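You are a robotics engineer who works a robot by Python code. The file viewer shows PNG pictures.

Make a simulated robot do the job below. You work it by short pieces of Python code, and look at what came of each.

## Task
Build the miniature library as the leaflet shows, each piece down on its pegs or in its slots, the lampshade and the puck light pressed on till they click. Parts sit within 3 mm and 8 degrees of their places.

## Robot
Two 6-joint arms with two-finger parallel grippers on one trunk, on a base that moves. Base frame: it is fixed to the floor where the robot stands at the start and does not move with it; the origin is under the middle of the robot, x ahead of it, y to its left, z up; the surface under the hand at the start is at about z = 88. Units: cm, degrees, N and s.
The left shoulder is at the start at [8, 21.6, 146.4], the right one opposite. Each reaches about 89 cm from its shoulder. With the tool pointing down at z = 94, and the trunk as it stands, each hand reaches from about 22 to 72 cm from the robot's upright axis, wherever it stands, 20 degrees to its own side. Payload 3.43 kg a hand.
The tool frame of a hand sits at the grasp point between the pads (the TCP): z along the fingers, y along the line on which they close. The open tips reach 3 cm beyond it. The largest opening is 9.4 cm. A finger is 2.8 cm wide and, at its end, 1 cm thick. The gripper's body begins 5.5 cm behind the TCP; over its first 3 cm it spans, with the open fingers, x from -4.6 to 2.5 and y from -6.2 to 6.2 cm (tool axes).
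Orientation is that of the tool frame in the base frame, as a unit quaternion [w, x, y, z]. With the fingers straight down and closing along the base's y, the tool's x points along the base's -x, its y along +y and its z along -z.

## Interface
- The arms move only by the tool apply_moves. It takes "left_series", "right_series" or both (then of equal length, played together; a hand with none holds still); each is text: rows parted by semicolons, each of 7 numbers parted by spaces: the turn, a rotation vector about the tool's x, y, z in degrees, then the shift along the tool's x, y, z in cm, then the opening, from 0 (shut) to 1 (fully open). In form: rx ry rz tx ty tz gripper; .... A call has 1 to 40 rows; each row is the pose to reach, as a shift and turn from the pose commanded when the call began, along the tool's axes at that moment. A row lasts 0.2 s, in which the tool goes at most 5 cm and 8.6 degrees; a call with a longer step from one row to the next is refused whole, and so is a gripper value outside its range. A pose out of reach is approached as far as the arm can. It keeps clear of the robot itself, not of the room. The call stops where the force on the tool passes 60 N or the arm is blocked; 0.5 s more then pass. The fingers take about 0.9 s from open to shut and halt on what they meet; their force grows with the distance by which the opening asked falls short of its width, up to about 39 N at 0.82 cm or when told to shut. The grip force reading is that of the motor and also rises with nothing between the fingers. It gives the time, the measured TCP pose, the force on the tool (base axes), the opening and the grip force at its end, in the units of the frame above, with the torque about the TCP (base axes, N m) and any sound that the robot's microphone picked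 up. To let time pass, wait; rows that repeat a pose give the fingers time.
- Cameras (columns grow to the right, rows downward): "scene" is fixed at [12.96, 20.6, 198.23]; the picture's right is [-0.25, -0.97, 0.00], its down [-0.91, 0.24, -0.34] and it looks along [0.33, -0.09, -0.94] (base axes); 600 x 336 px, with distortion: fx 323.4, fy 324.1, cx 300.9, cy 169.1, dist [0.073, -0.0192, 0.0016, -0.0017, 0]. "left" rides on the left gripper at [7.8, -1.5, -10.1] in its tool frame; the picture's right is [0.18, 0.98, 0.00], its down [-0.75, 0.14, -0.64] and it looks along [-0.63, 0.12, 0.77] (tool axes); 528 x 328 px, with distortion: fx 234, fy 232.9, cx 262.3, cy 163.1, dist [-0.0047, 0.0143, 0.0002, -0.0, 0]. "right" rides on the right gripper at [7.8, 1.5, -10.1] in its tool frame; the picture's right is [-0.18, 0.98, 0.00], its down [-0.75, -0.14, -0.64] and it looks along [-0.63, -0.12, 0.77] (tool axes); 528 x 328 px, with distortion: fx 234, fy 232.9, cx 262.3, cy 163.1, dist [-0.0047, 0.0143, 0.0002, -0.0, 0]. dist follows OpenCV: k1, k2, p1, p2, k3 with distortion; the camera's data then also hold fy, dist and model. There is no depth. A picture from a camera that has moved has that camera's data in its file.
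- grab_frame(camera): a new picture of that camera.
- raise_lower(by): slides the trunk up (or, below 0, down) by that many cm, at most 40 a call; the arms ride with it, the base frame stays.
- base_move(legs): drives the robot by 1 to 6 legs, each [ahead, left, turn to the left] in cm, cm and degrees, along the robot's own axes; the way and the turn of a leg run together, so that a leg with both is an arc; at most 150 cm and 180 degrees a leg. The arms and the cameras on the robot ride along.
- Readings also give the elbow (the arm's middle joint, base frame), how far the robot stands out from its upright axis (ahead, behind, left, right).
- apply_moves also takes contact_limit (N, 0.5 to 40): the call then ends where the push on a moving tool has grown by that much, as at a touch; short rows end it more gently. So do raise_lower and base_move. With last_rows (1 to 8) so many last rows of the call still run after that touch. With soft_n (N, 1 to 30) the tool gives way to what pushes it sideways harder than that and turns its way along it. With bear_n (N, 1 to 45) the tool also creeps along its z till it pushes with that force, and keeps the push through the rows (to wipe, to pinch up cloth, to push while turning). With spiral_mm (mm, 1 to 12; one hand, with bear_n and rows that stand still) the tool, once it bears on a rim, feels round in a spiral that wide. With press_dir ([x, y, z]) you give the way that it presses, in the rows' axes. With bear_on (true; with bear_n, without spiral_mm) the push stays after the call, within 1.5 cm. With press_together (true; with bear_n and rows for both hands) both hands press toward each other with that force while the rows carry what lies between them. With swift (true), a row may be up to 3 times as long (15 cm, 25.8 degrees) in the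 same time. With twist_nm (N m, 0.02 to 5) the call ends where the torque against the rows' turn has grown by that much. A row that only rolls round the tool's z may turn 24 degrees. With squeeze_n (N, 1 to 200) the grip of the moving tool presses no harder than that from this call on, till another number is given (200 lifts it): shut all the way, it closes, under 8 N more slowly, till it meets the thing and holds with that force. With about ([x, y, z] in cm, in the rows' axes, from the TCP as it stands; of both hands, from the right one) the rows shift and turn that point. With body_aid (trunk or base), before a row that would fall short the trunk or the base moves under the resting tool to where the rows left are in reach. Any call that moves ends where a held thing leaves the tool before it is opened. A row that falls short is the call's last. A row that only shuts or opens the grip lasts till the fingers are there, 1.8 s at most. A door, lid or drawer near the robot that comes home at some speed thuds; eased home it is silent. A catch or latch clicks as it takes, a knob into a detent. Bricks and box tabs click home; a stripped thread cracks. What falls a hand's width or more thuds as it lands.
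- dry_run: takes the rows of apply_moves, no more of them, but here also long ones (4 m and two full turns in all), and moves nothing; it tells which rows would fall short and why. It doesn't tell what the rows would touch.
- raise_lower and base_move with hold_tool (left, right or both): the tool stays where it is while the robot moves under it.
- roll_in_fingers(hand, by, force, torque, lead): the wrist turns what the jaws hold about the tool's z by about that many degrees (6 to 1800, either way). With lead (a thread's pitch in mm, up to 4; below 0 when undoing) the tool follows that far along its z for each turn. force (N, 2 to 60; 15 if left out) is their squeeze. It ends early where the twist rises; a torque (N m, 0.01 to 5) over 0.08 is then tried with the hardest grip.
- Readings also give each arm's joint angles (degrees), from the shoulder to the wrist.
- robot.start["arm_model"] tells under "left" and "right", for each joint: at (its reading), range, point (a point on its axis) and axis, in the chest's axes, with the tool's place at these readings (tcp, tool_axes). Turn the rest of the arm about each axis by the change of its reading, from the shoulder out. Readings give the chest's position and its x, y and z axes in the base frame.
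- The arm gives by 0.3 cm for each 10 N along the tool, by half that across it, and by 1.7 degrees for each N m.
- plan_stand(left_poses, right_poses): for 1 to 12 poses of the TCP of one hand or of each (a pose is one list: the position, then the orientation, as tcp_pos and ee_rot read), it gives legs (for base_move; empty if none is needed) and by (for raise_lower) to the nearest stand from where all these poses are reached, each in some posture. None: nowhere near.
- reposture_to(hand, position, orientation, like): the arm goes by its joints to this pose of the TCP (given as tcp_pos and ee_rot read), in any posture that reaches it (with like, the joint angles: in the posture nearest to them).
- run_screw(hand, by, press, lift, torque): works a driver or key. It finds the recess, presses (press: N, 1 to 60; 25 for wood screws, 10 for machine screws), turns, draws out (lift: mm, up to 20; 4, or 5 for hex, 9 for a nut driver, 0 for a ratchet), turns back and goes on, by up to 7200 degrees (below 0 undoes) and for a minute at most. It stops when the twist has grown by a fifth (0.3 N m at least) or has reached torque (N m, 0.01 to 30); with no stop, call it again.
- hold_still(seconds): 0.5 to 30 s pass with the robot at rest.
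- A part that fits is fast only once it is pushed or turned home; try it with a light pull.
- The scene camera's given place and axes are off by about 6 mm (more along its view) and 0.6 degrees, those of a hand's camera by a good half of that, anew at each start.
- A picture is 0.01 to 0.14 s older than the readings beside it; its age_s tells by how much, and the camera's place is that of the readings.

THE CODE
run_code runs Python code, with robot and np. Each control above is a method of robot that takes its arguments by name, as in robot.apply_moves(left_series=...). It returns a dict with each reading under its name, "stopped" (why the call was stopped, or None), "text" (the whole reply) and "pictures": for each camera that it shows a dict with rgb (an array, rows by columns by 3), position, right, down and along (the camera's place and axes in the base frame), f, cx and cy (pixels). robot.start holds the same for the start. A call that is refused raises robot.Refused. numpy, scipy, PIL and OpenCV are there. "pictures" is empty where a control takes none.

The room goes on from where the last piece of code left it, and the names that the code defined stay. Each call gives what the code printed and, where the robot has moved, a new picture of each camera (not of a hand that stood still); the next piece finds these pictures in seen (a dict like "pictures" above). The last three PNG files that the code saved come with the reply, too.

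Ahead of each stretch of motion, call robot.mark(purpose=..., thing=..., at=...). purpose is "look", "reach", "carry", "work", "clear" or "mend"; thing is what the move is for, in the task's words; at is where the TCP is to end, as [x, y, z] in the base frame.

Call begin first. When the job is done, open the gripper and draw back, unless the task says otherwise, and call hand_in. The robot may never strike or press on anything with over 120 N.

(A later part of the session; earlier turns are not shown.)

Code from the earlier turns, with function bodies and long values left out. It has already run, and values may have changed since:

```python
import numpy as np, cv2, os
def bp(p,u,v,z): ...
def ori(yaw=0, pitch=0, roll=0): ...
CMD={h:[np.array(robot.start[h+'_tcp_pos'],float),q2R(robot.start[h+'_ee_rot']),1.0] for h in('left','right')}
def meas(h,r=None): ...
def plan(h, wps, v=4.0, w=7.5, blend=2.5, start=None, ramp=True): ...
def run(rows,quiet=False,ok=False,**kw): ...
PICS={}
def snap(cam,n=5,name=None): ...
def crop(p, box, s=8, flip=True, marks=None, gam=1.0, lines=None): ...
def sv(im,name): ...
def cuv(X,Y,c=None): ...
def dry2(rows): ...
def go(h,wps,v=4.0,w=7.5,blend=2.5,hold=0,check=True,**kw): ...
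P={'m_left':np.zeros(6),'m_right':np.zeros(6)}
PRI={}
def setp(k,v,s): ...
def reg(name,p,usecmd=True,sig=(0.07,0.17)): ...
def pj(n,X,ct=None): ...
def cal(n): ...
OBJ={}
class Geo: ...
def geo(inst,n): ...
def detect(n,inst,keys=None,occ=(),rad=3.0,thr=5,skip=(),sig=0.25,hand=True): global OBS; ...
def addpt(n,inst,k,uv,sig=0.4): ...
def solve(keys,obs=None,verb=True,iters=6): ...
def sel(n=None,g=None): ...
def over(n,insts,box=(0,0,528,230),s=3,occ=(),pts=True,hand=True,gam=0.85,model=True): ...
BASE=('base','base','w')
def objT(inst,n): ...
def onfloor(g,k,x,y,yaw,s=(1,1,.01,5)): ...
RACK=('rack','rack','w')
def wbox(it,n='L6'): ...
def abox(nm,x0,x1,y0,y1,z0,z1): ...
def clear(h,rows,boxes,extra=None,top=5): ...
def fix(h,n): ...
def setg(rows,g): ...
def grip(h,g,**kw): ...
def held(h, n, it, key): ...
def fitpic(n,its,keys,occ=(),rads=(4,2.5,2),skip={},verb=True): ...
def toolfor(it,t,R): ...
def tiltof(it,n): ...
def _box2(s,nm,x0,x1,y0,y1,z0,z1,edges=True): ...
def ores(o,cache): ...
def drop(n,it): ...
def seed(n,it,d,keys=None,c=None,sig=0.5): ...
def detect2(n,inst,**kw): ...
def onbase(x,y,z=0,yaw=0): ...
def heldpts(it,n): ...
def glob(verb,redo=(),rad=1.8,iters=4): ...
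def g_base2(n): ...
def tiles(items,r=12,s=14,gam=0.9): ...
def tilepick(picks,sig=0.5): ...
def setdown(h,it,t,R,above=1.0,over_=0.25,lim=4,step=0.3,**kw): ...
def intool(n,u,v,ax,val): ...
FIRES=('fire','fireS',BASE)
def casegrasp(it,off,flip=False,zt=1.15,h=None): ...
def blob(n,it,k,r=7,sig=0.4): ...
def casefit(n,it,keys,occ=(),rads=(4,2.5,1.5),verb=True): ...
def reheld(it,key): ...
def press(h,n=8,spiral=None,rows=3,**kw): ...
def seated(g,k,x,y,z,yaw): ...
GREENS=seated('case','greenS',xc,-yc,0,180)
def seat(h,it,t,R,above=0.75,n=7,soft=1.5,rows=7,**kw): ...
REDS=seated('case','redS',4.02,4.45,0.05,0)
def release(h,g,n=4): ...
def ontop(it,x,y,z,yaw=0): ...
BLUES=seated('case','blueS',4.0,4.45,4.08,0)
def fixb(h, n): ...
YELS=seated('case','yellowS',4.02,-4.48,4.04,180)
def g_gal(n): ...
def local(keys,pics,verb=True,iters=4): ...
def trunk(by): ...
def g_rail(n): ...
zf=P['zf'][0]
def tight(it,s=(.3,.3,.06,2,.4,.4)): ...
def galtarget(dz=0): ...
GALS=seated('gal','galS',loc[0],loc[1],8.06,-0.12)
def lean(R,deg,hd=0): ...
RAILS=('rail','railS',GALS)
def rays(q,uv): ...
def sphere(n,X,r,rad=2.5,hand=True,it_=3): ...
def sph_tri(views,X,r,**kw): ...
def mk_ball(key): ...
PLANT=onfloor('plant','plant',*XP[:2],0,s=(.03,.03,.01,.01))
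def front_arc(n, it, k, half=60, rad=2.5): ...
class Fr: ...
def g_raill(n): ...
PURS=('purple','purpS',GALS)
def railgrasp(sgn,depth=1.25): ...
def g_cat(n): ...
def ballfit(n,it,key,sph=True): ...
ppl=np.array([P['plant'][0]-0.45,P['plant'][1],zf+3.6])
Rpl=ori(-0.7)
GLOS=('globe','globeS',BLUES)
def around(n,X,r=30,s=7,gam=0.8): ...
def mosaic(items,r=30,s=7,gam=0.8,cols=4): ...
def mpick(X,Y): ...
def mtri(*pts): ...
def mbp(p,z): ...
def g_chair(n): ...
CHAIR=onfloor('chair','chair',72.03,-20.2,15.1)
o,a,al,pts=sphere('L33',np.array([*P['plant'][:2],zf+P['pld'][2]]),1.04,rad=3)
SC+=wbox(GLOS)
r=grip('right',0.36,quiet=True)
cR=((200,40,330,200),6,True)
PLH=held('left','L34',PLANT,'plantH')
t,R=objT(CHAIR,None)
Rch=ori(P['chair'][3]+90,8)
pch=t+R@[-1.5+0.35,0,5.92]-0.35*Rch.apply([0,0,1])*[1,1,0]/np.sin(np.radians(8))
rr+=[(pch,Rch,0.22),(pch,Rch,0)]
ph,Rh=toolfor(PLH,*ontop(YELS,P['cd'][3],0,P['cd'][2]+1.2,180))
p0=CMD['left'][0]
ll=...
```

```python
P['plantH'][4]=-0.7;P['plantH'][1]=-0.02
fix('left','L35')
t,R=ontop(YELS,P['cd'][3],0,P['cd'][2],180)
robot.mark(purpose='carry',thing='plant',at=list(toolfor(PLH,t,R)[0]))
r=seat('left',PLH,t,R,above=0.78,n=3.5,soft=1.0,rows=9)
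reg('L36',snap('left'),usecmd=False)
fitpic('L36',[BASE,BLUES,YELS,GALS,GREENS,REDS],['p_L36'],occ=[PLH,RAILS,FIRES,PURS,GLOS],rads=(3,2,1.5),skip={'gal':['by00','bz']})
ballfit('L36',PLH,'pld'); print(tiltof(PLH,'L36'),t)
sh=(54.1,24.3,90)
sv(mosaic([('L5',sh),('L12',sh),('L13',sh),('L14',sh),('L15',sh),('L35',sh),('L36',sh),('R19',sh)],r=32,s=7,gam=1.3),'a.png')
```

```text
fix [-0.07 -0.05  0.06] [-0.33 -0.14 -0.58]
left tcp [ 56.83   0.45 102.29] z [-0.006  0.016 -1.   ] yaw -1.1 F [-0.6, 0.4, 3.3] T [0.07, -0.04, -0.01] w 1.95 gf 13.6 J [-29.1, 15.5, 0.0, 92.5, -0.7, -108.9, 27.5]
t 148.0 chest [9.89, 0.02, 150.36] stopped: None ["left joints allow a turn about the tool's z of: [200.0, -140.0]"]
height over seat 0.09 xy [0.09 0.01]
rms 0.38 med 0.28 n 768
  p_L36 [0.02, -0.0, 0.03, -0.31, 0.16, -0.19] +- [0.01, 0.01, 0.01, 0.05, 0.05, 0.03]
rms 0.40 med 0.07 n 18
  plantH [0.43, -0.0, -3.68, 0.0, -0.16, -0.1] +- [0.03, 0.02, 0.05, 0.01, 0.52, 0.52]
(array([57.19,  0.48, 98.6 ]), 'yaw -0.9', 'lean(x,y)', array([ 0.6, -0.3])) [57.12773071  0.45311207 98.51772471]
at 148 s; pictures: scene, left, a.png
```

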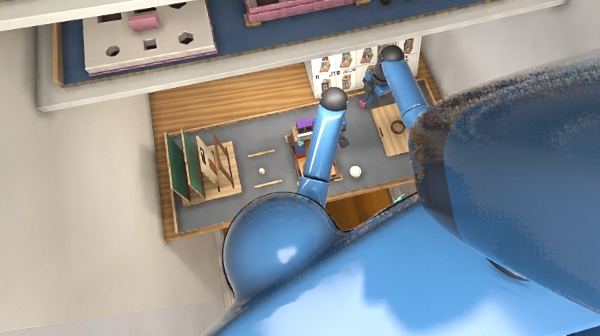

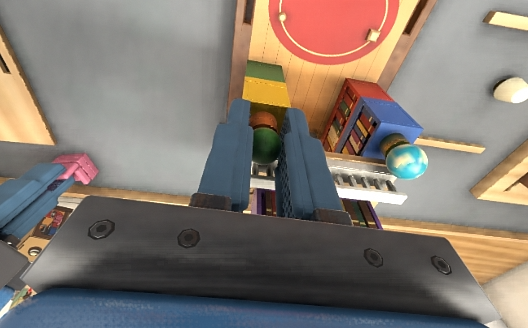

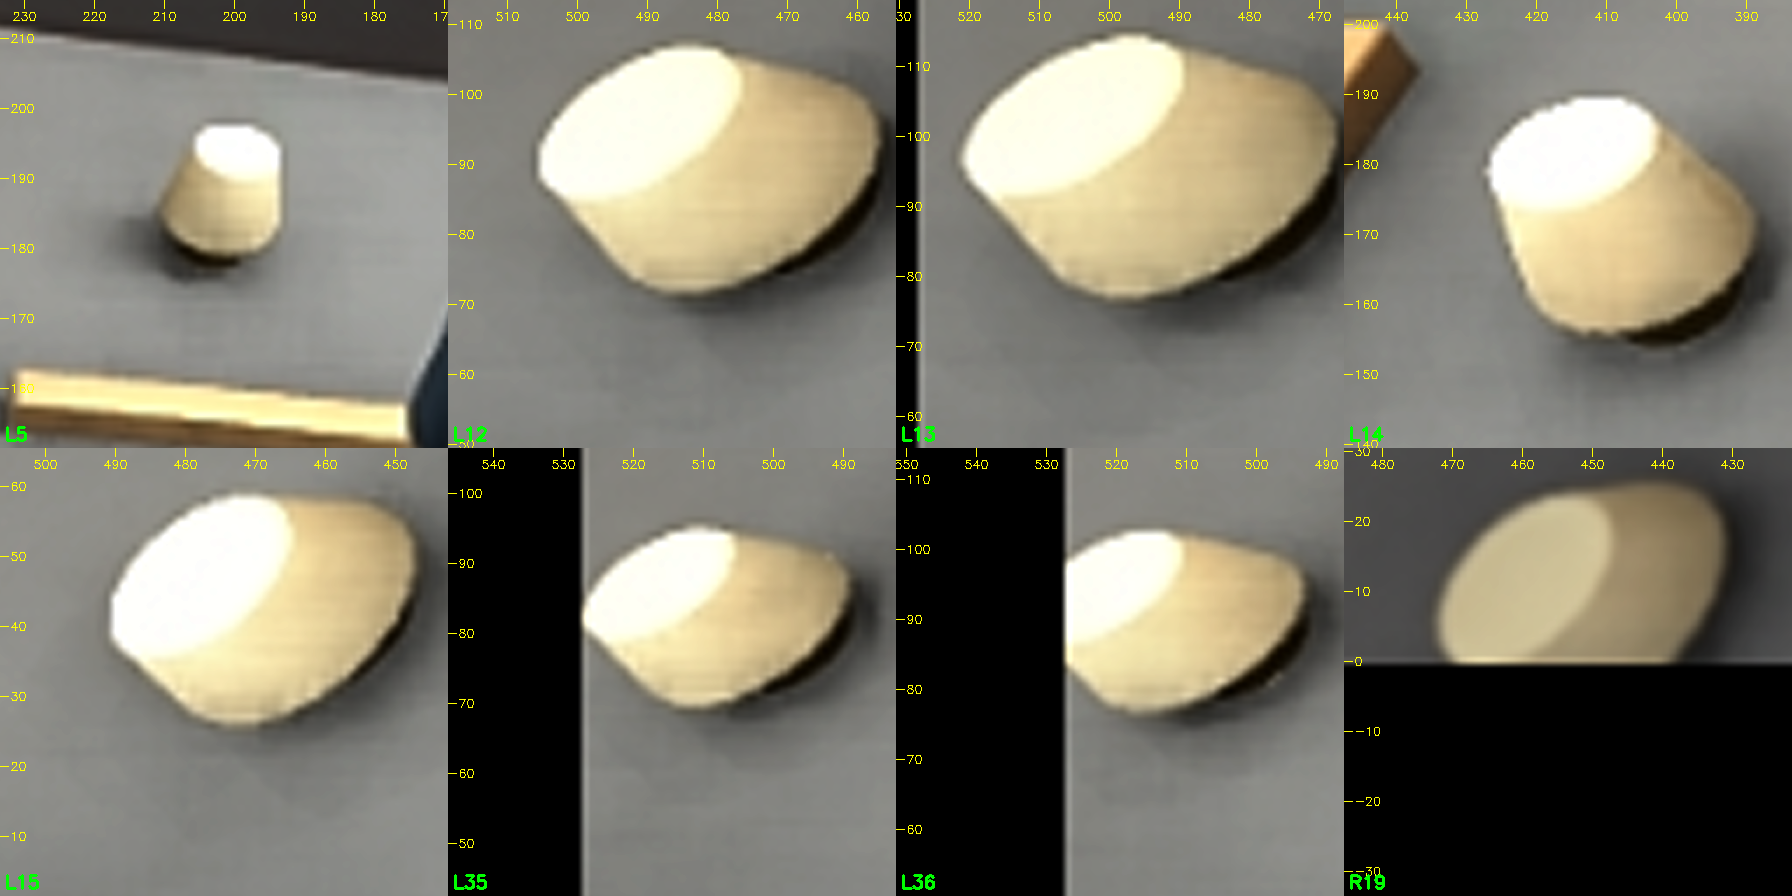

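```python
PLAS=('plant','plantS',YELS); setp('plantS',[P['cd'][3],0,P['cd'][2],0],[.1,.1,.1,.01]); SC+=wbox(PLAS)
setp('sd',[1.15,0.7,0.8,2.2,0.8],[.15,.3,.15,.3,.15])
def g_shade(n):
    g=Geo();r0,z0,r1,z1,rc=P['sd']; g.ell('rim',(0,0,z0),r0); g.ell('top',(0,0,z1),r1); g.ell('bot',(0,0,0),rc); g.Pt['t']=(0,0,z1)
    g.box('b',-r1*.68,r1*.68,-r1*.68,r1*.68,0.05,z1-.03,False); g.box('c',-r0*.68,r0*.68,-r0*.68,r0*.68,z0+.02,z0+.3,False); return g
OBJ['shade']=g_shade
X,e=mtri((237,151),(641,121),(1073,116),(1573,153),(203,576),(660,583)); print(X,e)
SHADE=onfloor('shade','shade',X[0],X[1],0,s=(.2,.2,.01,.01)); P['sd'][3]=X[2]-zf
sv_=['L5','L12','L13','L14','L15','L35']
for rad in(3,2,1.5):
    for n in sv_: detect(n,SHADE,keys=['top'],rad=rad); front_arc(n,SHADE,'rim',half=75,rad=rad)
    for n in('L5','L12','L13','L14'): front_arc(n,SHADE,'bot',half=30,rad=rad)
    solve(['shade','sd'],sel(None,['shade']),verb=rad==1.5)
CH=held('right','R21',CHAIR,'chairH'); tight(CH,(.15,.15,.06,1,1,1)); cq=((215,50,320,170),7,True)
seed('R21',CH,dict(b000=(358,658),b100=(657,604)),c=cq)
fitpic('R21',[CH],['chairH'],rads=(1.5,1.2),skip={'chair':['k','a','bx01','by','bx1']}); print(tiltof(CH,'R21'))
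ims=[]
for n in('L5','L12','L14'):
    u,v=np.round(pj(n,np.array([*P['shade'][:2],90]))[0]).astype(int); ims.append(over(n,[SHADE],(u-30,v-30,u+30,v+30),8,gam=1.1))
ims.append(over('R21',[CH],(218,66,278,126),8,gam=.6)); sv(np.hstack(ims),'a.png')
```

```text
[54.73 24.19 91.11] 2.3
rms 0.53 med 0.30 n 373
  shade [54.73, 24.22, 88.8, -0.0] +- [0.01, 0.01, 0.01, 0.01]
  sd [1.05, 0.78, 0.79, 2.36, 0.62] +- [0.02, 0.02, 0.01, 0.01, 0.01]
rms 0.11 med 0.11 n 4
  chairH [1.21, 0.37, -5.94, 0.01, -0.07, -0.07] +- [0.03, 0.04, 0.06, 0.74, 0.99, 0.93]
rms 0.25 med 0.16 n 36
  chairH [1.2, 0.36, -5.84, -1.24, -0.22, -0.89] +- [0.02, 0.03, 0.05, 0.57, 0.97, 0.67]
(array([ 71.95, -20.08,  88.86]), 'yaw 13.4', 'lean(x,y)', array([-0.9, -0. ]))
at 148 s; pictures: a.png
```

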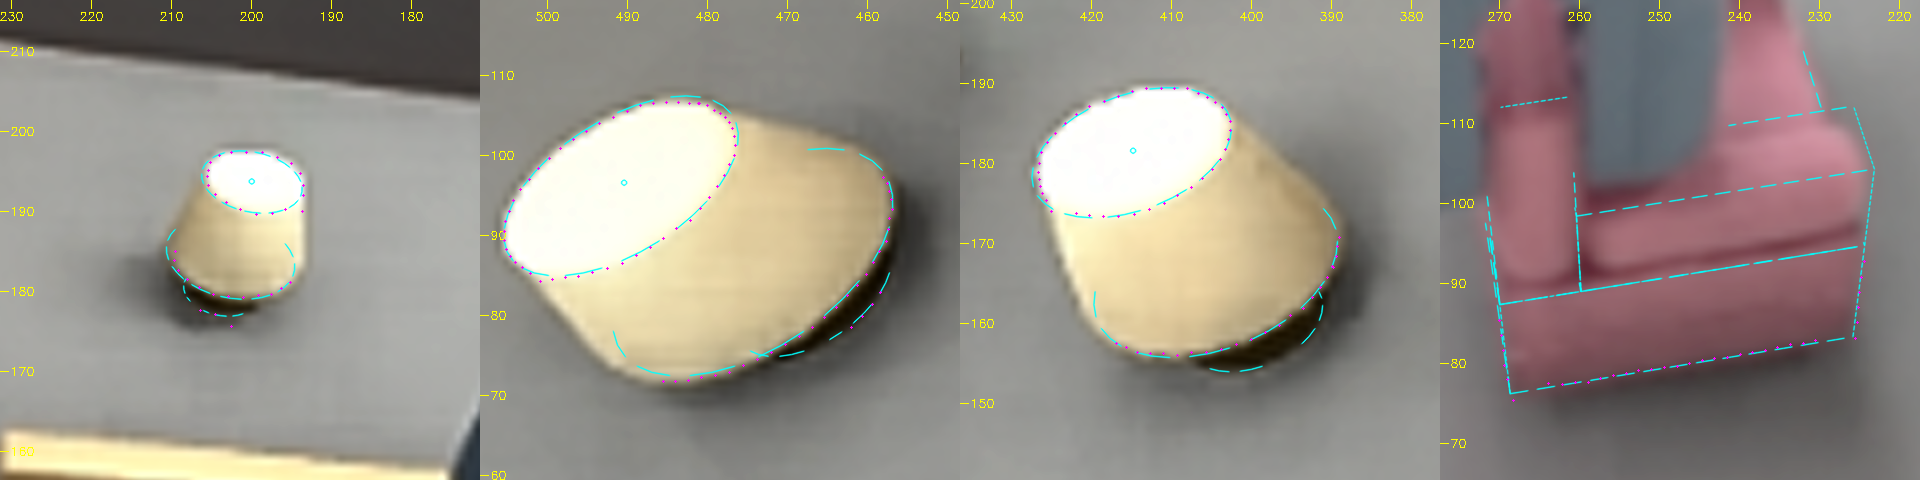

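```python
P['sd'][:2]=[1.13,0.85]
P['chairH'][:]=[1.2,0.37,-5.9,-0.5,-0.1,-0.4]
fixb('left','L36');fix('right','R21')
p0,R0_,_=CMD['left']
robot.mark(purpose='clear',thing='plant',at=list(p0))
r=grip('left',0.35,quiet=True); print(r['left_gripper_width']); assert r['left_gripper_width']>3.0
Rs=ori(-0.7,10); ps=np.array([P['shade'][0],P['shade'][1],zf+0.85])-1.85*Rs.apply([0,0,1])*[1,1,0]*1+[0,0,2.65]
ll=plan('left',[(p0+[-3.8,0,1.2],lean(R0_,2),None),((51.5,13,102.5),ori(-0.7,7),0.38),(ps+[-0.4,-0.3,3.8],Rs,0.38)],blend=2)
ph,Rh=toolfor(CH,*onbase(P['bp'][4],P['bp'][5],1.25,-90)); p0=CMD['right'][0]
rr=plan('right',[(p0+[-0.5,0,3.2],None,None),((57,-13,99),ori(50,8),None),((51,-2,99.3),ori(5,8),None),(ph+[-0.3,-1.5,0.8],Rh,None),(ph,Rh,None)],blend=3)
clear('left',ll,SC+wbox(SHADE)); clear('right',rr[1:],SC,heldpts(CH,'R21')); clear('right',[(ph-[0,0,1.25],Rh,0.2)],SC); print(len(ll),len(rr),ph,ps)
assert dry2({'left':ll,'right':rr})
robot.mark(purpose='carry',thing='armchair',at=list(ph))
run({'left':ll,'right':rr})
reg('L37',snap('left'));reg('R22',snap('right'))
fitpic('R22',[BASE,BLUES,YELS,GREENS,REDS],['p_R22'],occ=[CH,RAILS,FIRES,PURS,GLOS,PLAS,GALS],rads=(3,2,1.5))
sv(over('R22',[CH,BASE,BLUES,YELS,REDS,GREENS,PLAS],(60,0,360,220),5,gam=.8),'a.png')
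```

```text
fix [-0.03  0.01 -0.  ] [-0.27  0.25 -0.2 ]
fix [-0.05  0.    0.03] [ 0.09 -0.06  0.  ]
3.36
[('fing+', 'plantS', 0.85), ('tip+', 'plantS', 0.85), ('tip-', 'plantS', 0.86), ('fing-', 'plantS', 0.87), ('tip-', 'yellowS', 1.0)]
[('held', 'base', 1.25), ('held', 'redS', 2.15), ('held', 'blueS', 2.16), ('tip-', 'blueS', 2.23), ('tip+', 'blueS', 2.24)]
[('box', 'globeS', 1.43), ('tip-', 'redS', 2.21), ('tip+', 'redS', 2.25), ('tip-', 'blueS', 2.33), ('tip+', 'blueS', 2.36)]
10 20 [51.80688396  9.69541144 97.67829501] [54.40583084 24.2265538  92.23665566]
left tcp [53.81 23.69 96.22] z [ 0.179  0.01  -0.984] yaw -0.2 F [0.6, -0.1, 0.0] T [0.0, -0.02, -0.04] w 3.56 gf 0.0 J [3.3, -5.1, 0.0, 106.1, 0.1, -90.7, -3.6]
right tcp [51.71  9.77 97.71] z [ 0.144  0.    -0.99 ] yaw -0.0 F [-0.1, -0.5, 0.1] T [0.01, -0.01, -0.01] w 0.63 gf 16.9 J [-45.3, 13.3, 0.0, 86.8, -5.9, -94.3, 44.8]
t 153.4 chest [9.95, 0.02, 150.52] stopped: None ["left joints allow a turn about the tool's z of: [160.0, -170.0]", "right joints allow a turn about the tool's z of: [120.0, -210.0]"]
rms 0.49 med 0.22 n 739
  p_R22 [-0.08, -0.05, 0.03, -0.02, 0.14, 0.17] +- [0.01, 0.01, 0.01, 0.08, 0.07, 0.04]
at 153 s; pictures: scene, right, left, a.png
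```

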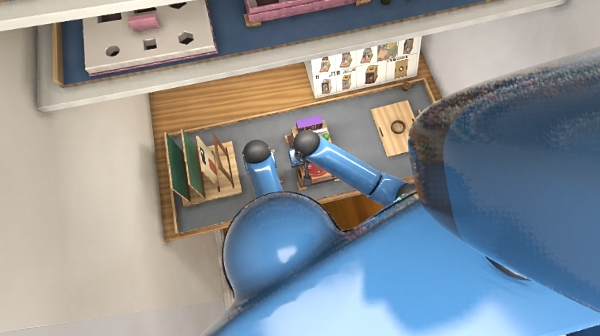

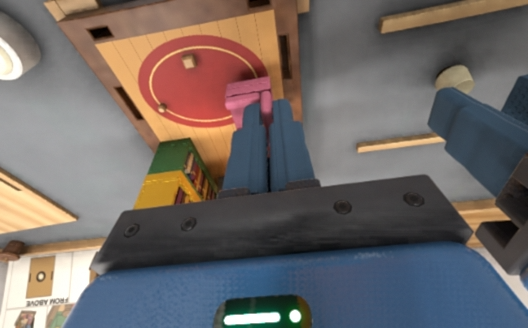

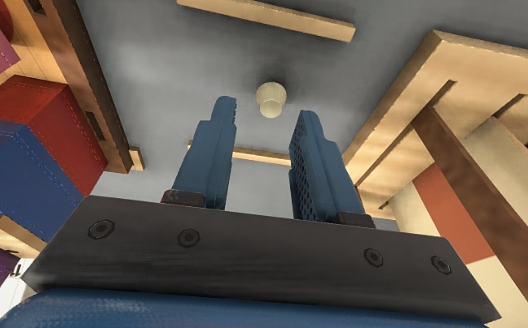

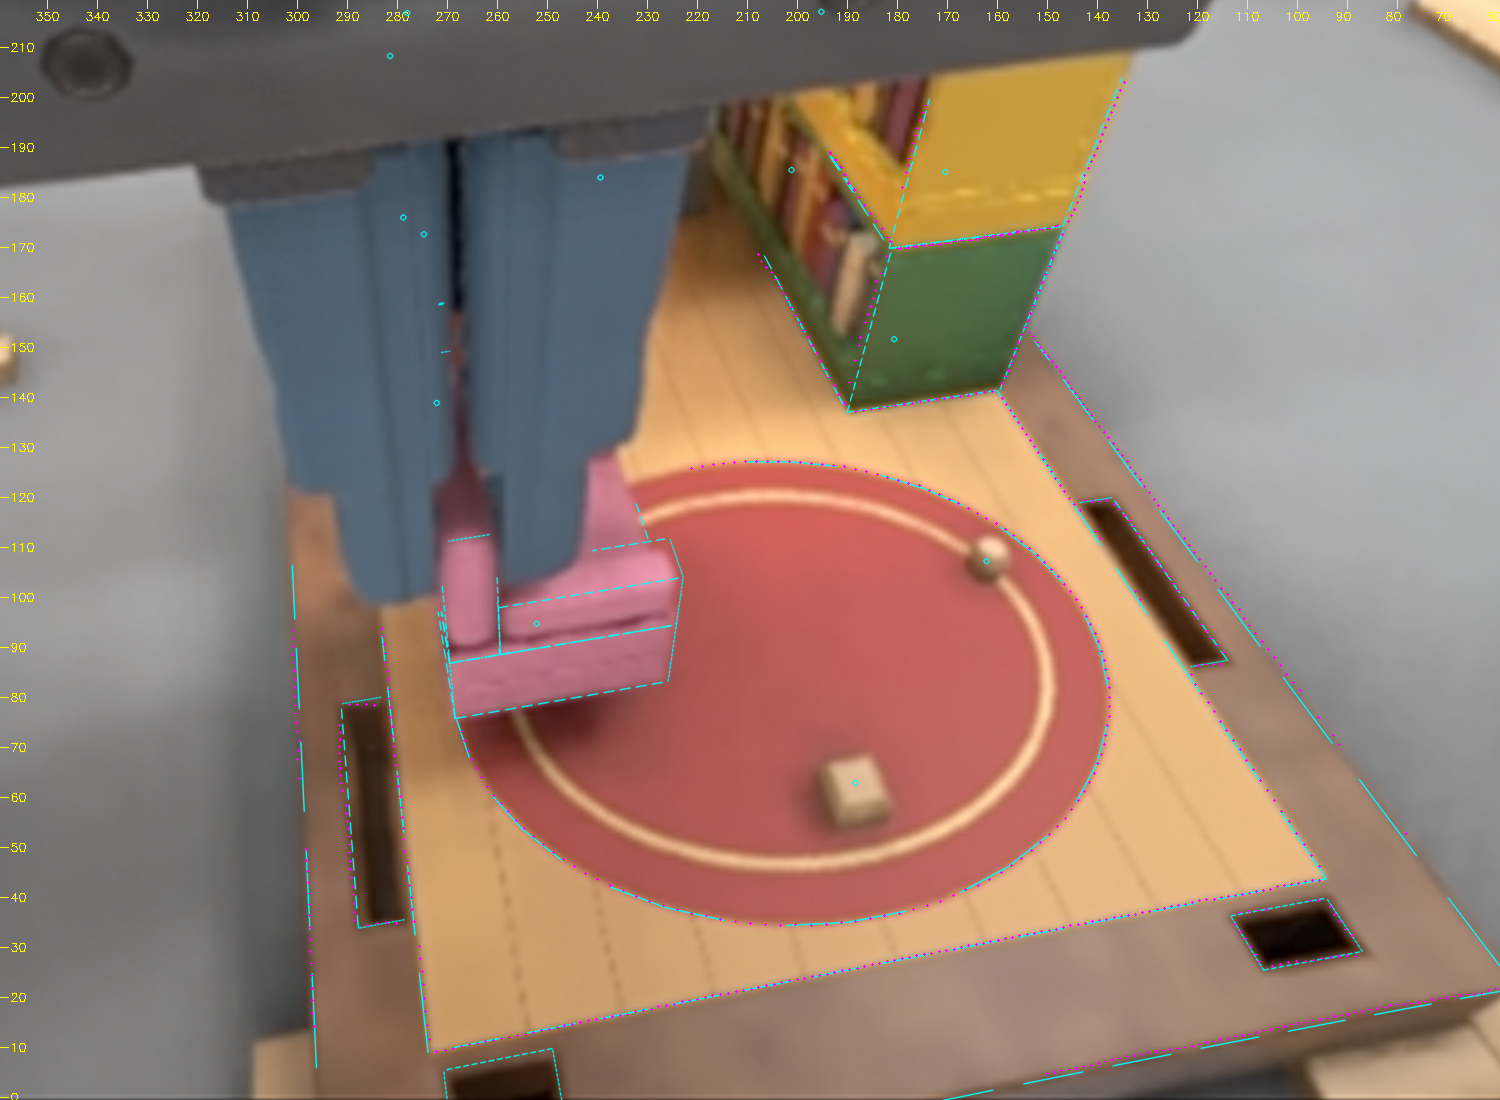

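```python
import inspect
print(P['bp'],P['bp2'],CH)
print(tiltof(CH,'R22'), onbase(P['bp'][4],P['bp'][5],0.03,-90)[0])
im=over('R22',[CH,BASE],box=(130,20,400,200),s=5)
sv(im,'a.png')
sv(crop(PICS['R22']['p'] if 'p' in PICS['R22'] else PICS['R22'],(130,20,400,200),5,True),'b.png')
```

```text
[ 1.23616052  6.82913671  4.45897862  7.02380086 -3.81708167  3.57555546
 -6.99300035  0.58055729  0.33       -3.80750404 -3.79976606] [-0.20921577 -0.02327433  0.28139011] ('chair', 'chairH', ('held', array([[ 2.56576086e-04, -9.90101810e-01, -1.40350777e-01],
       [-9.99998906e-01, -4.95457447e-05, -1.47858443e-03],
       [ 1.45699534e-03,  1.40351003e-01, -9.90100739e-01]])))
(array([52.03,  8.51, 91.8 ]), 'yaw -90.4', 'lean(x,y)', array([0.1, 0.2])) [52.18399668  8.53558532 90.55071603]
at 153 s; pictures: a.png, b.png
```

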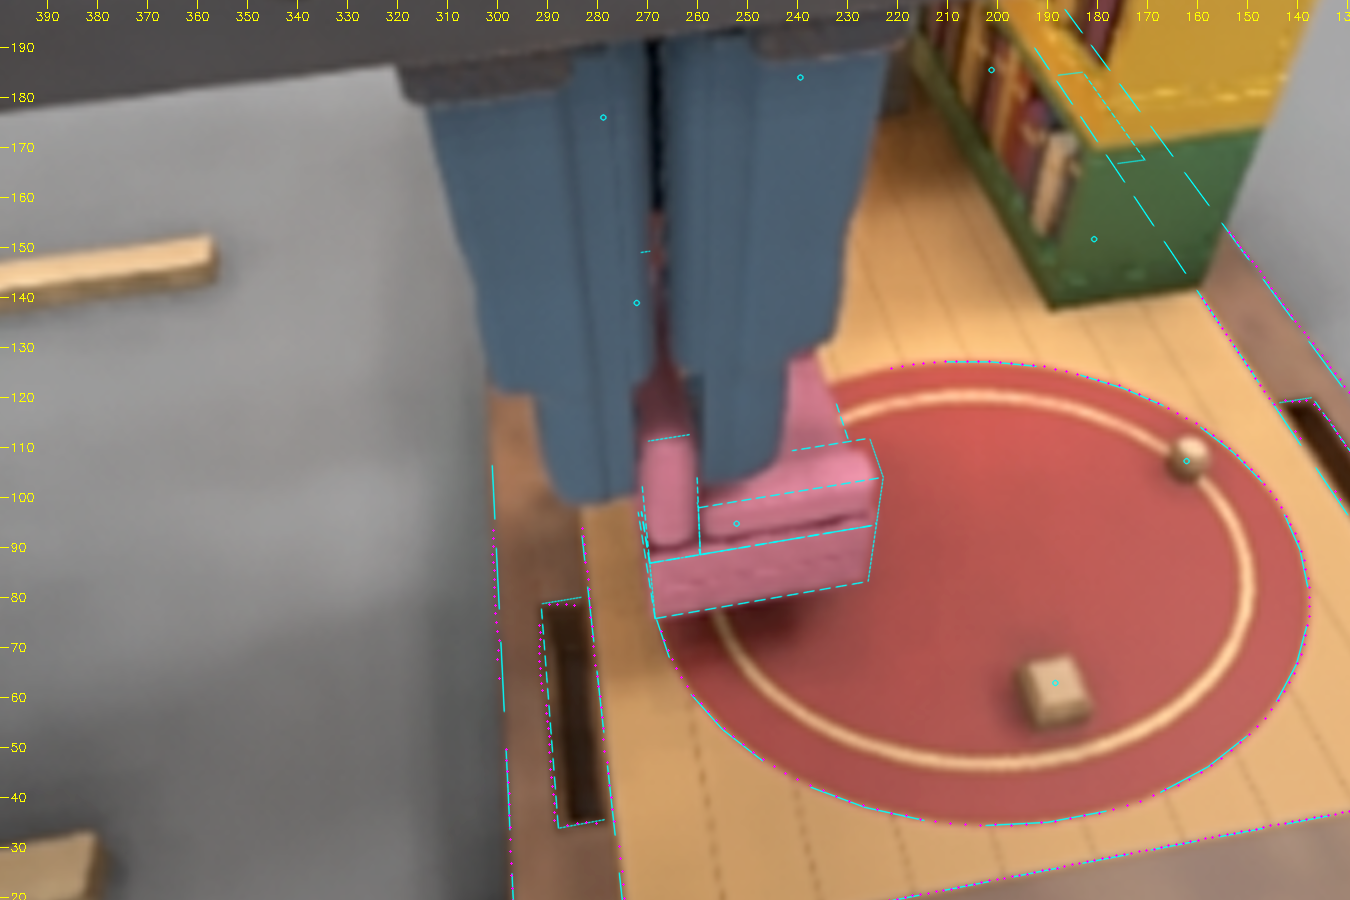

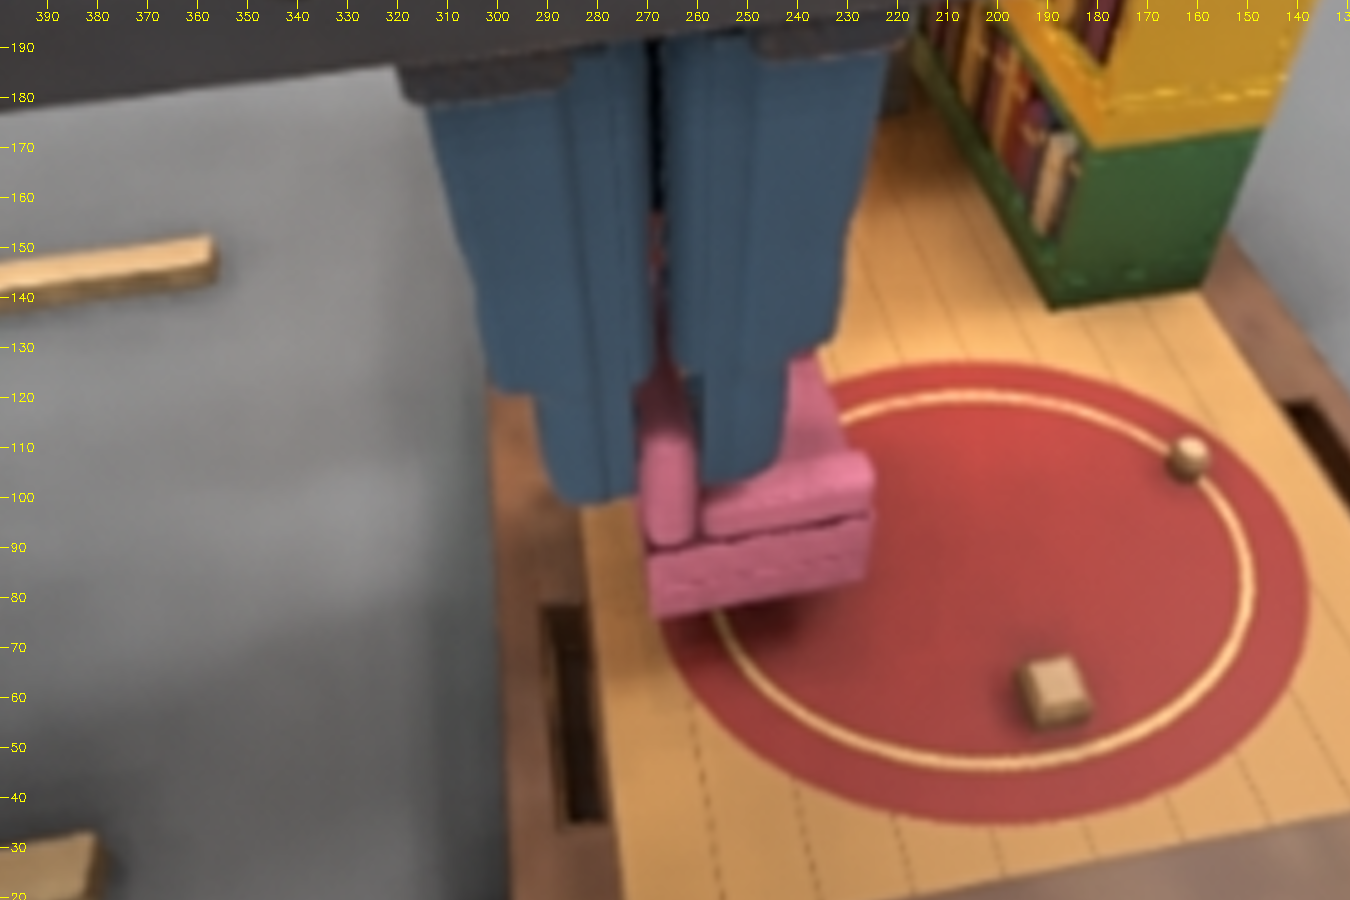

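```python
fix('right','R22'); t,R=onbase(P['bp'][4],P['bp'][5],0.03,-90)
p,Rt=toolfor(CH,t,R); print(p)
robot.mark(purpose='carry',thing='armchair',at=[float(x) for x in p])
r=seat('right',CH,t,R,above=0.78,n=4)
```

```text
fix [-0.15 -0.01  0.03] [-0.24  0.06  0.27]
[51.80688396  9.69541144 96.45829501]
right tcp [51.95  9.73 96.56] z [ 0.142  0.005 -0.99 ] yaw -0.4 F [-0.2, -0.5, -0.2] T [0.01, 0.03, -0.02] w 0.63 gf 16.9 J [-45.1, 13.2, 0.0, 85.1, -5.6, -92.4, 45.3]
t 156.0 chest [10.0, 0.05, 150.52] stopped: None ["right joints allow a turn about the tool's z of: [120.0, -210.0]"]
height over seat 0.10 xy [0.14 0.03]
at 156 s; pictures: scene, right
```

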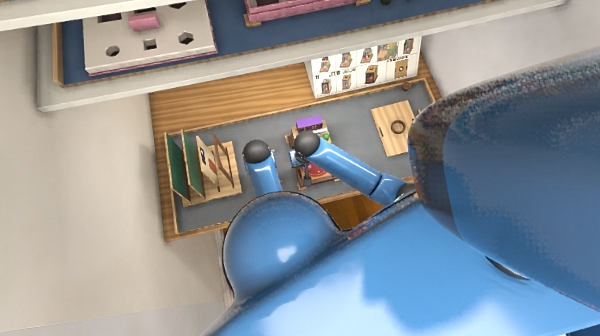

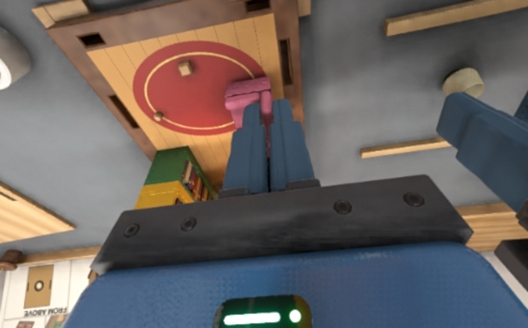

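```python
robot.mark(purpose='work',thing='armchair',at=[float(x) for x in p])
r=press('right',4,rows=3,press_dir=[float(x) for x in Rt.inv().apply([0,0,-1.])])
print(meas('right')[0]-p)
reg('R23',snap('right'),False)
fitpic('R23',[BASE],['p_R23'],occ=[CH,GREENS,YELS,REDS,BLUES])
print(tiltof(CH,'R23'))
sv(over('R23',[CH,BASE],box=(130,20,400,200),s=5),'a.png')
```

```text
right tcp [51.9   9.77 96.41] z [ 0.144  0.003 -0.99 ] yaw -0.4 F [-0.1, -0.1, 5.0] T [-0.1, 0.08, 0.0] w 0.63 gf 17.1 J [-45.1, 13.3, 0.0, 84.6, -5.7, -92.0, 45.4]
t 156.8 chest [9.95, 0.06, 150.47] stopped: None ["right joints allow a turn about the tool's z of: [120.0, -210.0]"]
[ 0.09311604  0.07458856 -0.04829501]
rms 0.76 med 0.54 n 631
  p_R23 [-0.05, -0.05, 0.09, 0.32, 0.15, -0.22] +- [0.01, 0.01, 0.02, 0.1, 0.1, 0.05]
(array([52.15,  8.52, 90.6 ]), 'yaw -91.2', 'lean(x,y)', array([ 0.1, -0.3]))
at 157 s; pictures: scene, a.png
```

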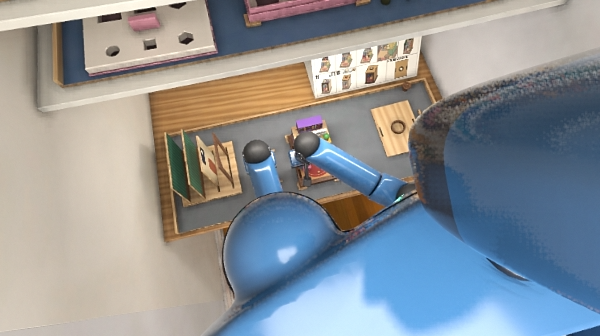

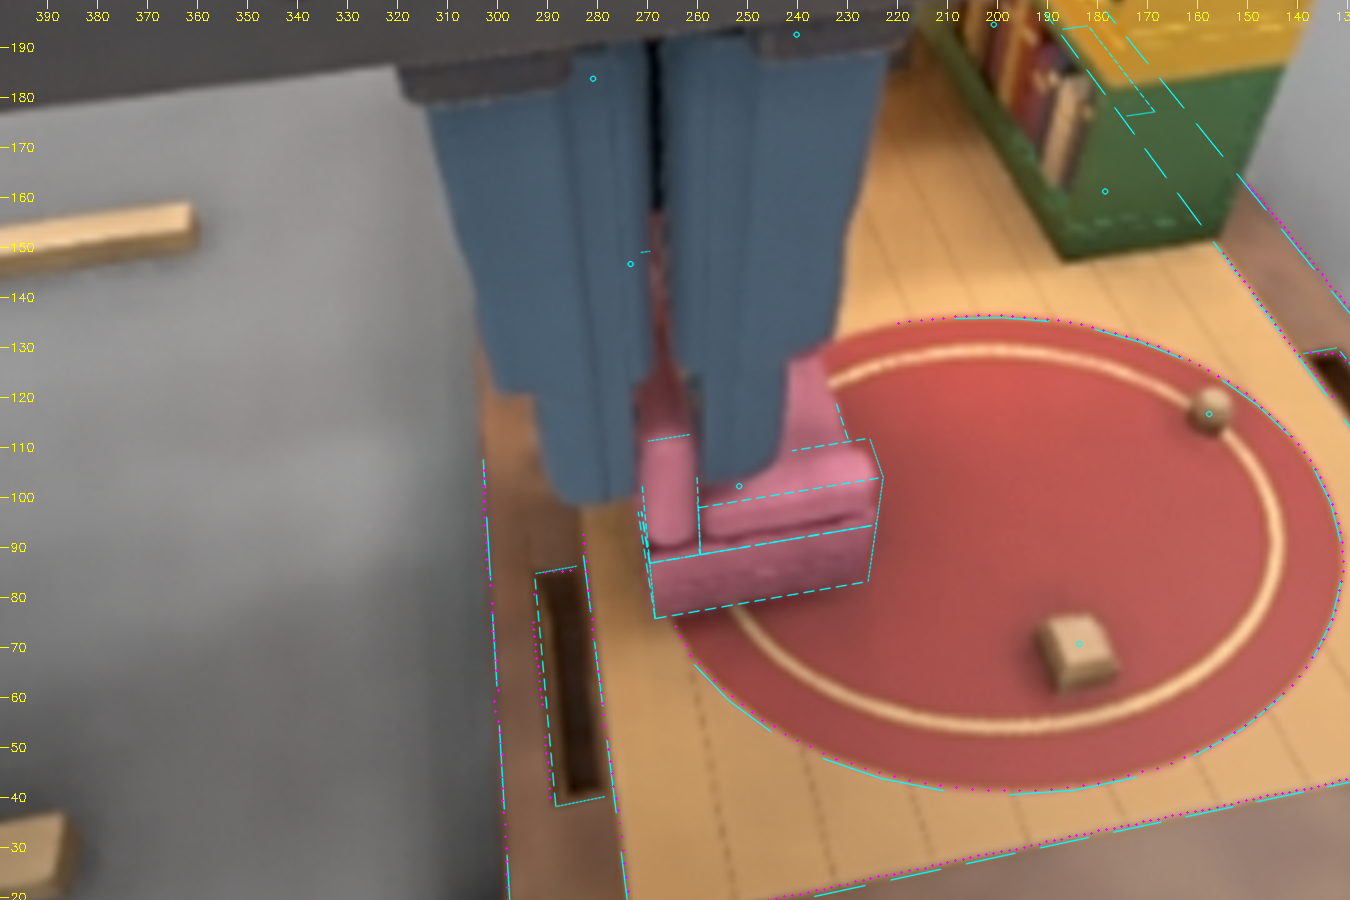

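```python
X=np.array([74,-37.3,90.3])
c=[]
for n in PICS:
    try:
        q=cal(n); uv=np.array(pj(n,X)).ravel()
        d=np.linalg.norm(X-np.array(q['position']))
        if 0<uv[0]<528 and 0<uv[1]<328 and (X-q['position'])@np.array(q['along'])>0: c.append((round(d,1),n,uv.round(0)))
    except Exception as e: print(n,e)
print(sorted(c,key=lambda x:x[0]))
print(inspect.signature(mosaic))
```

```text
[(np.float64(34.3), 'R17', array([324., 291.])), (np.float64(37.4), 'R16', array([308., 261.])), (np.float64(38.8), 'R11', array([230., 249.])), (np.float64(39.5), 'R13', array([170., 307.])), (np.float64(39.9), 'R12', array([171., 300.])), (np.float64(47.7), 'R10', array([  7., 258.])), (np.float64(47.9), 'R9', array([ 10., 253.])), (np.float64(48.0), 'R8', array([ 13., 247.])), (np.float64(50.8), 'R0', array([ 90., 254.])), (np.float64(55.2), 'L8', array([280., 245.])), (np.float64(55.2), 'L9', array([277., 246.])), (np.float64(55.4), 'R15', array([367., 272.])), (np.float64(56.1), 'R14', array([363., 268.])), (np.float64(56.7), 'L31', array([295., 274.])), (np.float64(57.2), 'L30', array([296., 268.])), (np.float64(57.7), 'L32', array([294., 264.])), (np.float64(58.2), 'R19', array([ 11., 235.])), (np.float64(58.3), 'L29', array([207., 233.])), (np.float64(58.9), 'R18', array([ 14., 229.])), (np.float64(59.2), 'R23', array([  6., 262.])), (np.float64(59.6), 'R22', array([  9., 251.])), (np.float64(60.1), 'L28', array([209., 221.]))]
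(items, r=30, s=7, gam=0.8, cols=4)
at 157 s; pictures: none, as the robot has not moved
```

```python
ns=['R17','R16','R11','R13','R12','R10','R9','R8','R0','L8','R19','R23']
sv(mosaic([(n,X) for n in ns],r=24,s=8,cols=4),'a.png')
for n in ns: print(n,np.round(cal(n)['position'],1))
```

```text
R17 [ 41.9 -38.9 102.4]
R16 [ 40.6 -38.1 107.3]
R11 [ 48.4 -15.4 109.5]
R13 [ 50.   -8.2 102.3]
R12 [ 49.9  -8.1 102.8]
R10 [ 51.1   1.3 106.3]
R9 [ 51.3   1.5 106.8]
R8 [ 51.2   1.3 107.5]
R0 [ 42.9  -2.4 110.4]
L8 [ 62.3  15.1 103.1]
R19 [ 49.2  10.7 112.1]
R23 [ 42.8  10.6 105.8]
at 157 s; pictures: a.png
```

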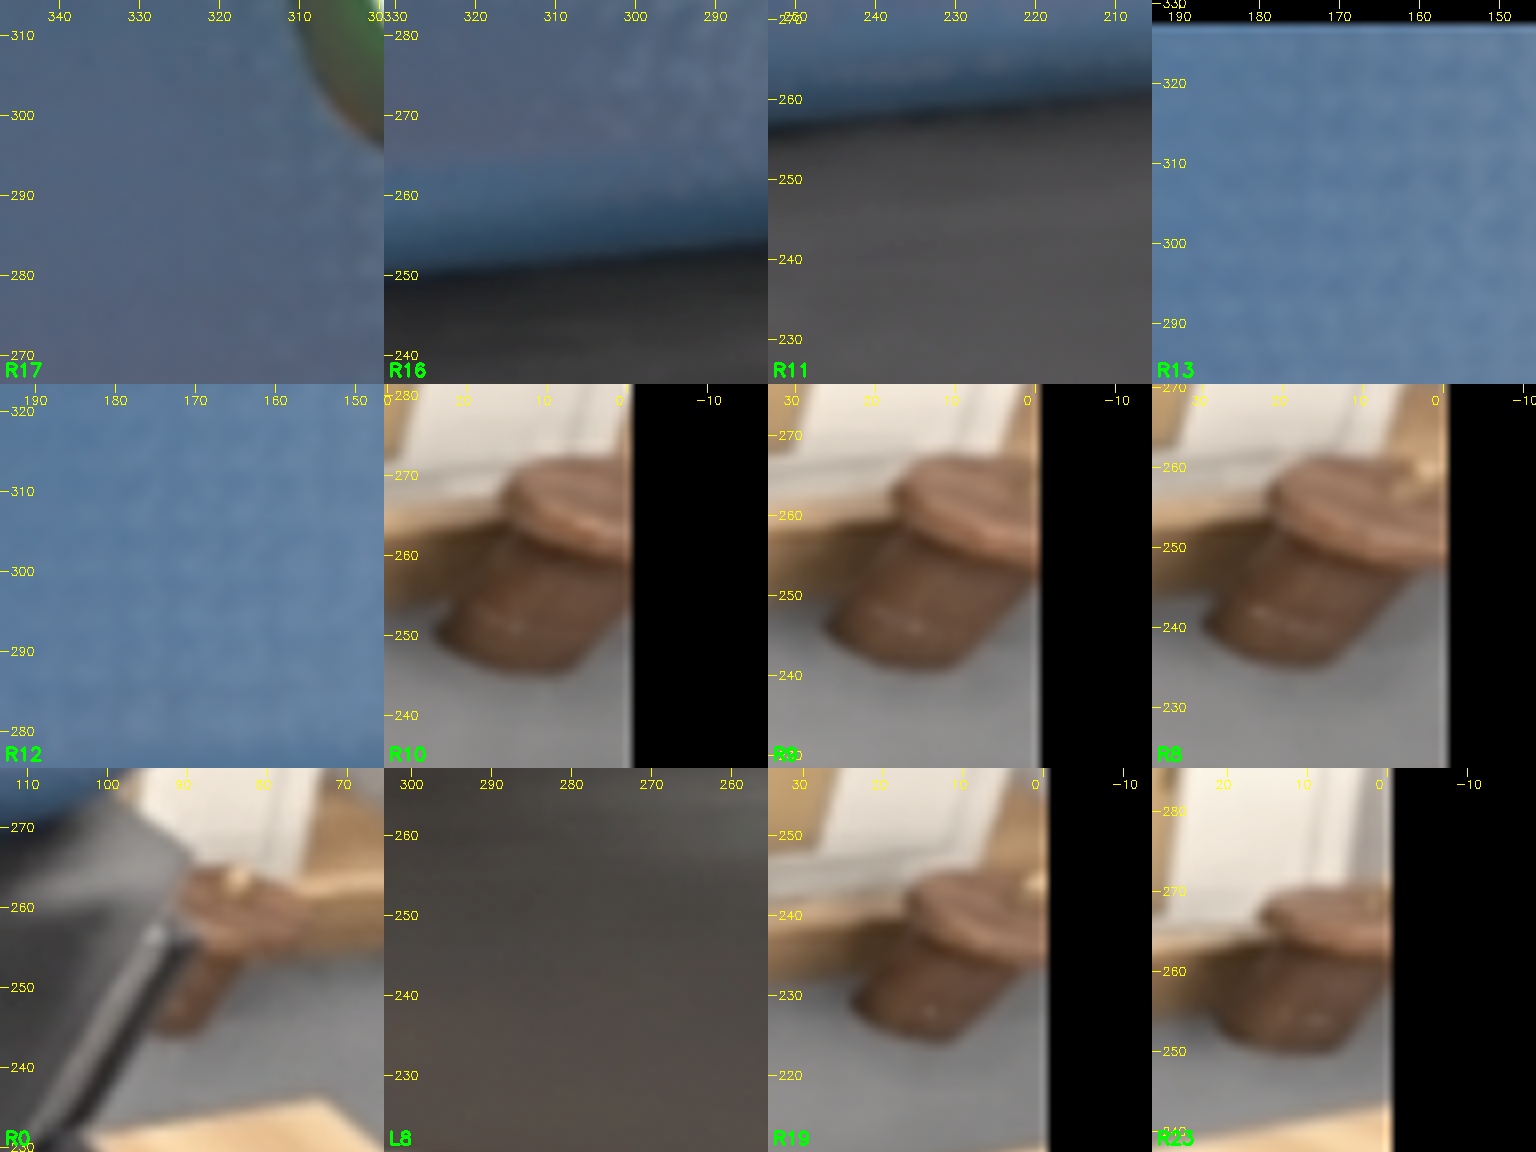

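```python
fixb('right','R23')
CHAIRS=seated('chair','chairS',P['bp'][4],P['bp'][5],0.05,-90)
SC2=list(SC)+[abox('chair',50.3,54.1,6.6,10.3,90.5,94.9)]
print([b[0] for b in SC2]); print([ (lo.round(2),hi.round(2)) for lo,hi in geo(CHAIR,None).B])
p0,R0,_=CMD['right']
Rt=ori(0,15)
hov=np.array([72.3,-37.3,97.6])
wps=[(p0+[-0.3,0,3.6],R0,0.2),(np.array([52.5,-8,101.5]),ori(0,12),0.35),(hov+[-1.5,2,2.5],Rt,0.5),(hov,Rt,0.5)]
rows=plan('right',wps,start=[p0,R0,0.2],blend=2.0)
print(len(rows),dry2({'right':rows}))
clear('right',rows,list(SC))
```

```text
fix [-0.1  -0.11  0.11] [ 0.33  0.18 -0.3 ]
['wallL', 'wallR', 'shelf', 'floor', 'rim', 'base', 'fireS', 'fireS', 'greenS', 'redS', 'blueS', 'yellowS', 'galS', 'purpS', 'railS', 'railS', 'globeS', 'globeS', 'plantS', 'plantS', ('chair', array([0., 0., 0.]), array([[1., 0., 0.],
       [0., 1., 0.],
       [0., 0., 1.]]), array([50.3,  6.6, 90.5]), array([54.1, 10.3, 94.9]))]
[(array([-1.5, -1.5,  0. ]), array([1.5 , 1.5 , 1.46])), (array([-1.5 , -1.5 ,  1.46]), array([-0.84,  1.5 ,  4.08])), (array([-0.84,  0.9 ,  1.46]), array([1.5 , 1.5 , 2.55])), (array([-0.84, -1.5 ,  1.46]), array([ 1.5 , -0.9 ,  2.55]))]
17 True
[('tip+', 'yellowS', 1.59), ('tip-', 'yellowS', 1.87), ('tip+', 'blueS', 2.26), ('tip-', 'blueS', 2.35), ('tip-', 'redS', 2.35)]
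at 157 s; pictures: scene
```

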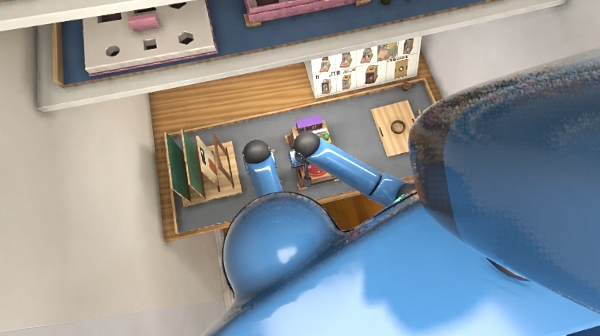

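```python
robot.mark(purpose='clear',thing='armchair',at=[float(x) for x in wps[0][0]])
r=grip('right',0.2)
assert r['right_opening']>1.5 if 'right_opening' in r else True
print([k for k in r if k.startswith('right')])
```

```text
right tcp [51.92  9.77 96.38] z [ 0.142  0.003 -0.99 ] yaw -0.4 F [-0.7, -0.1, -0.2] T [0.0, 0.01, 0.03] w 1.88 gf 0.0 J [-45.1, 13.3, 0.0, 84.6, -5.6, -92.0, 45.4]
t 158.0 chest [9.98, 0.04, 150.43] stopped: None ["right joints allow a turn about the tool's z of: [120.0, -210.0]"]
['right_tcp_pos', 'right_ee_rot', 'right_contact_force', 'right_mean force', 'right_wrist_torque', 'right_gripper_width', 'right_grip_force', 'right_joint angles', 'right_elbow', "right joints allow a turn about the tool's z of"]
at 158 s; pictures: scene, right
```

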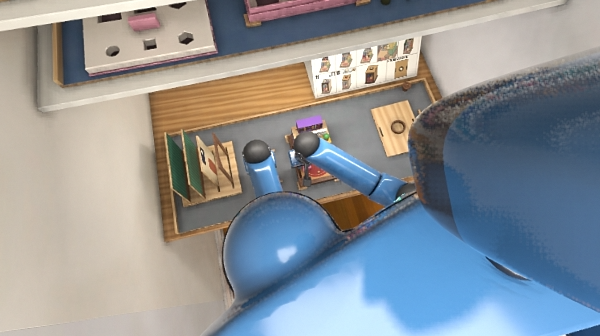

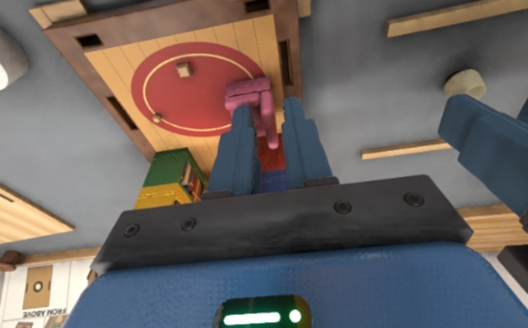

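```python
reg('R24',snap('right'),False)
robot.mark(purpose='reach',thing='side table',at=[float(x) for x in hov])
r=go('right',wps,blend=2.0)
reg('R25',snap('right'))
sv(crop(PICS['R25']['p'] if 'p' in PICS['R25'] else PICS['R25'],(150,20,380,180),6,True),'a.png')
```

```text
right tcp [ 72.83 -37.14  97.51] z [ 0.26  -0.002 -0.966] yaw 0.7 F [0.2, 0.4, -0.3] T [-0.03, -0.01, 0.0] w 4.73 gf 0.1 J [17.7, 27.2, 0.0, 64.9, 4.6, -77.6, -18.6]
t 162.1 chest [9.97, 0.02, 150.43] stopped: None ["right joints allow a turn about the tool's z of: [190.0, -150.0]"]
at 162 s; pictures: scene, right, a.png
```

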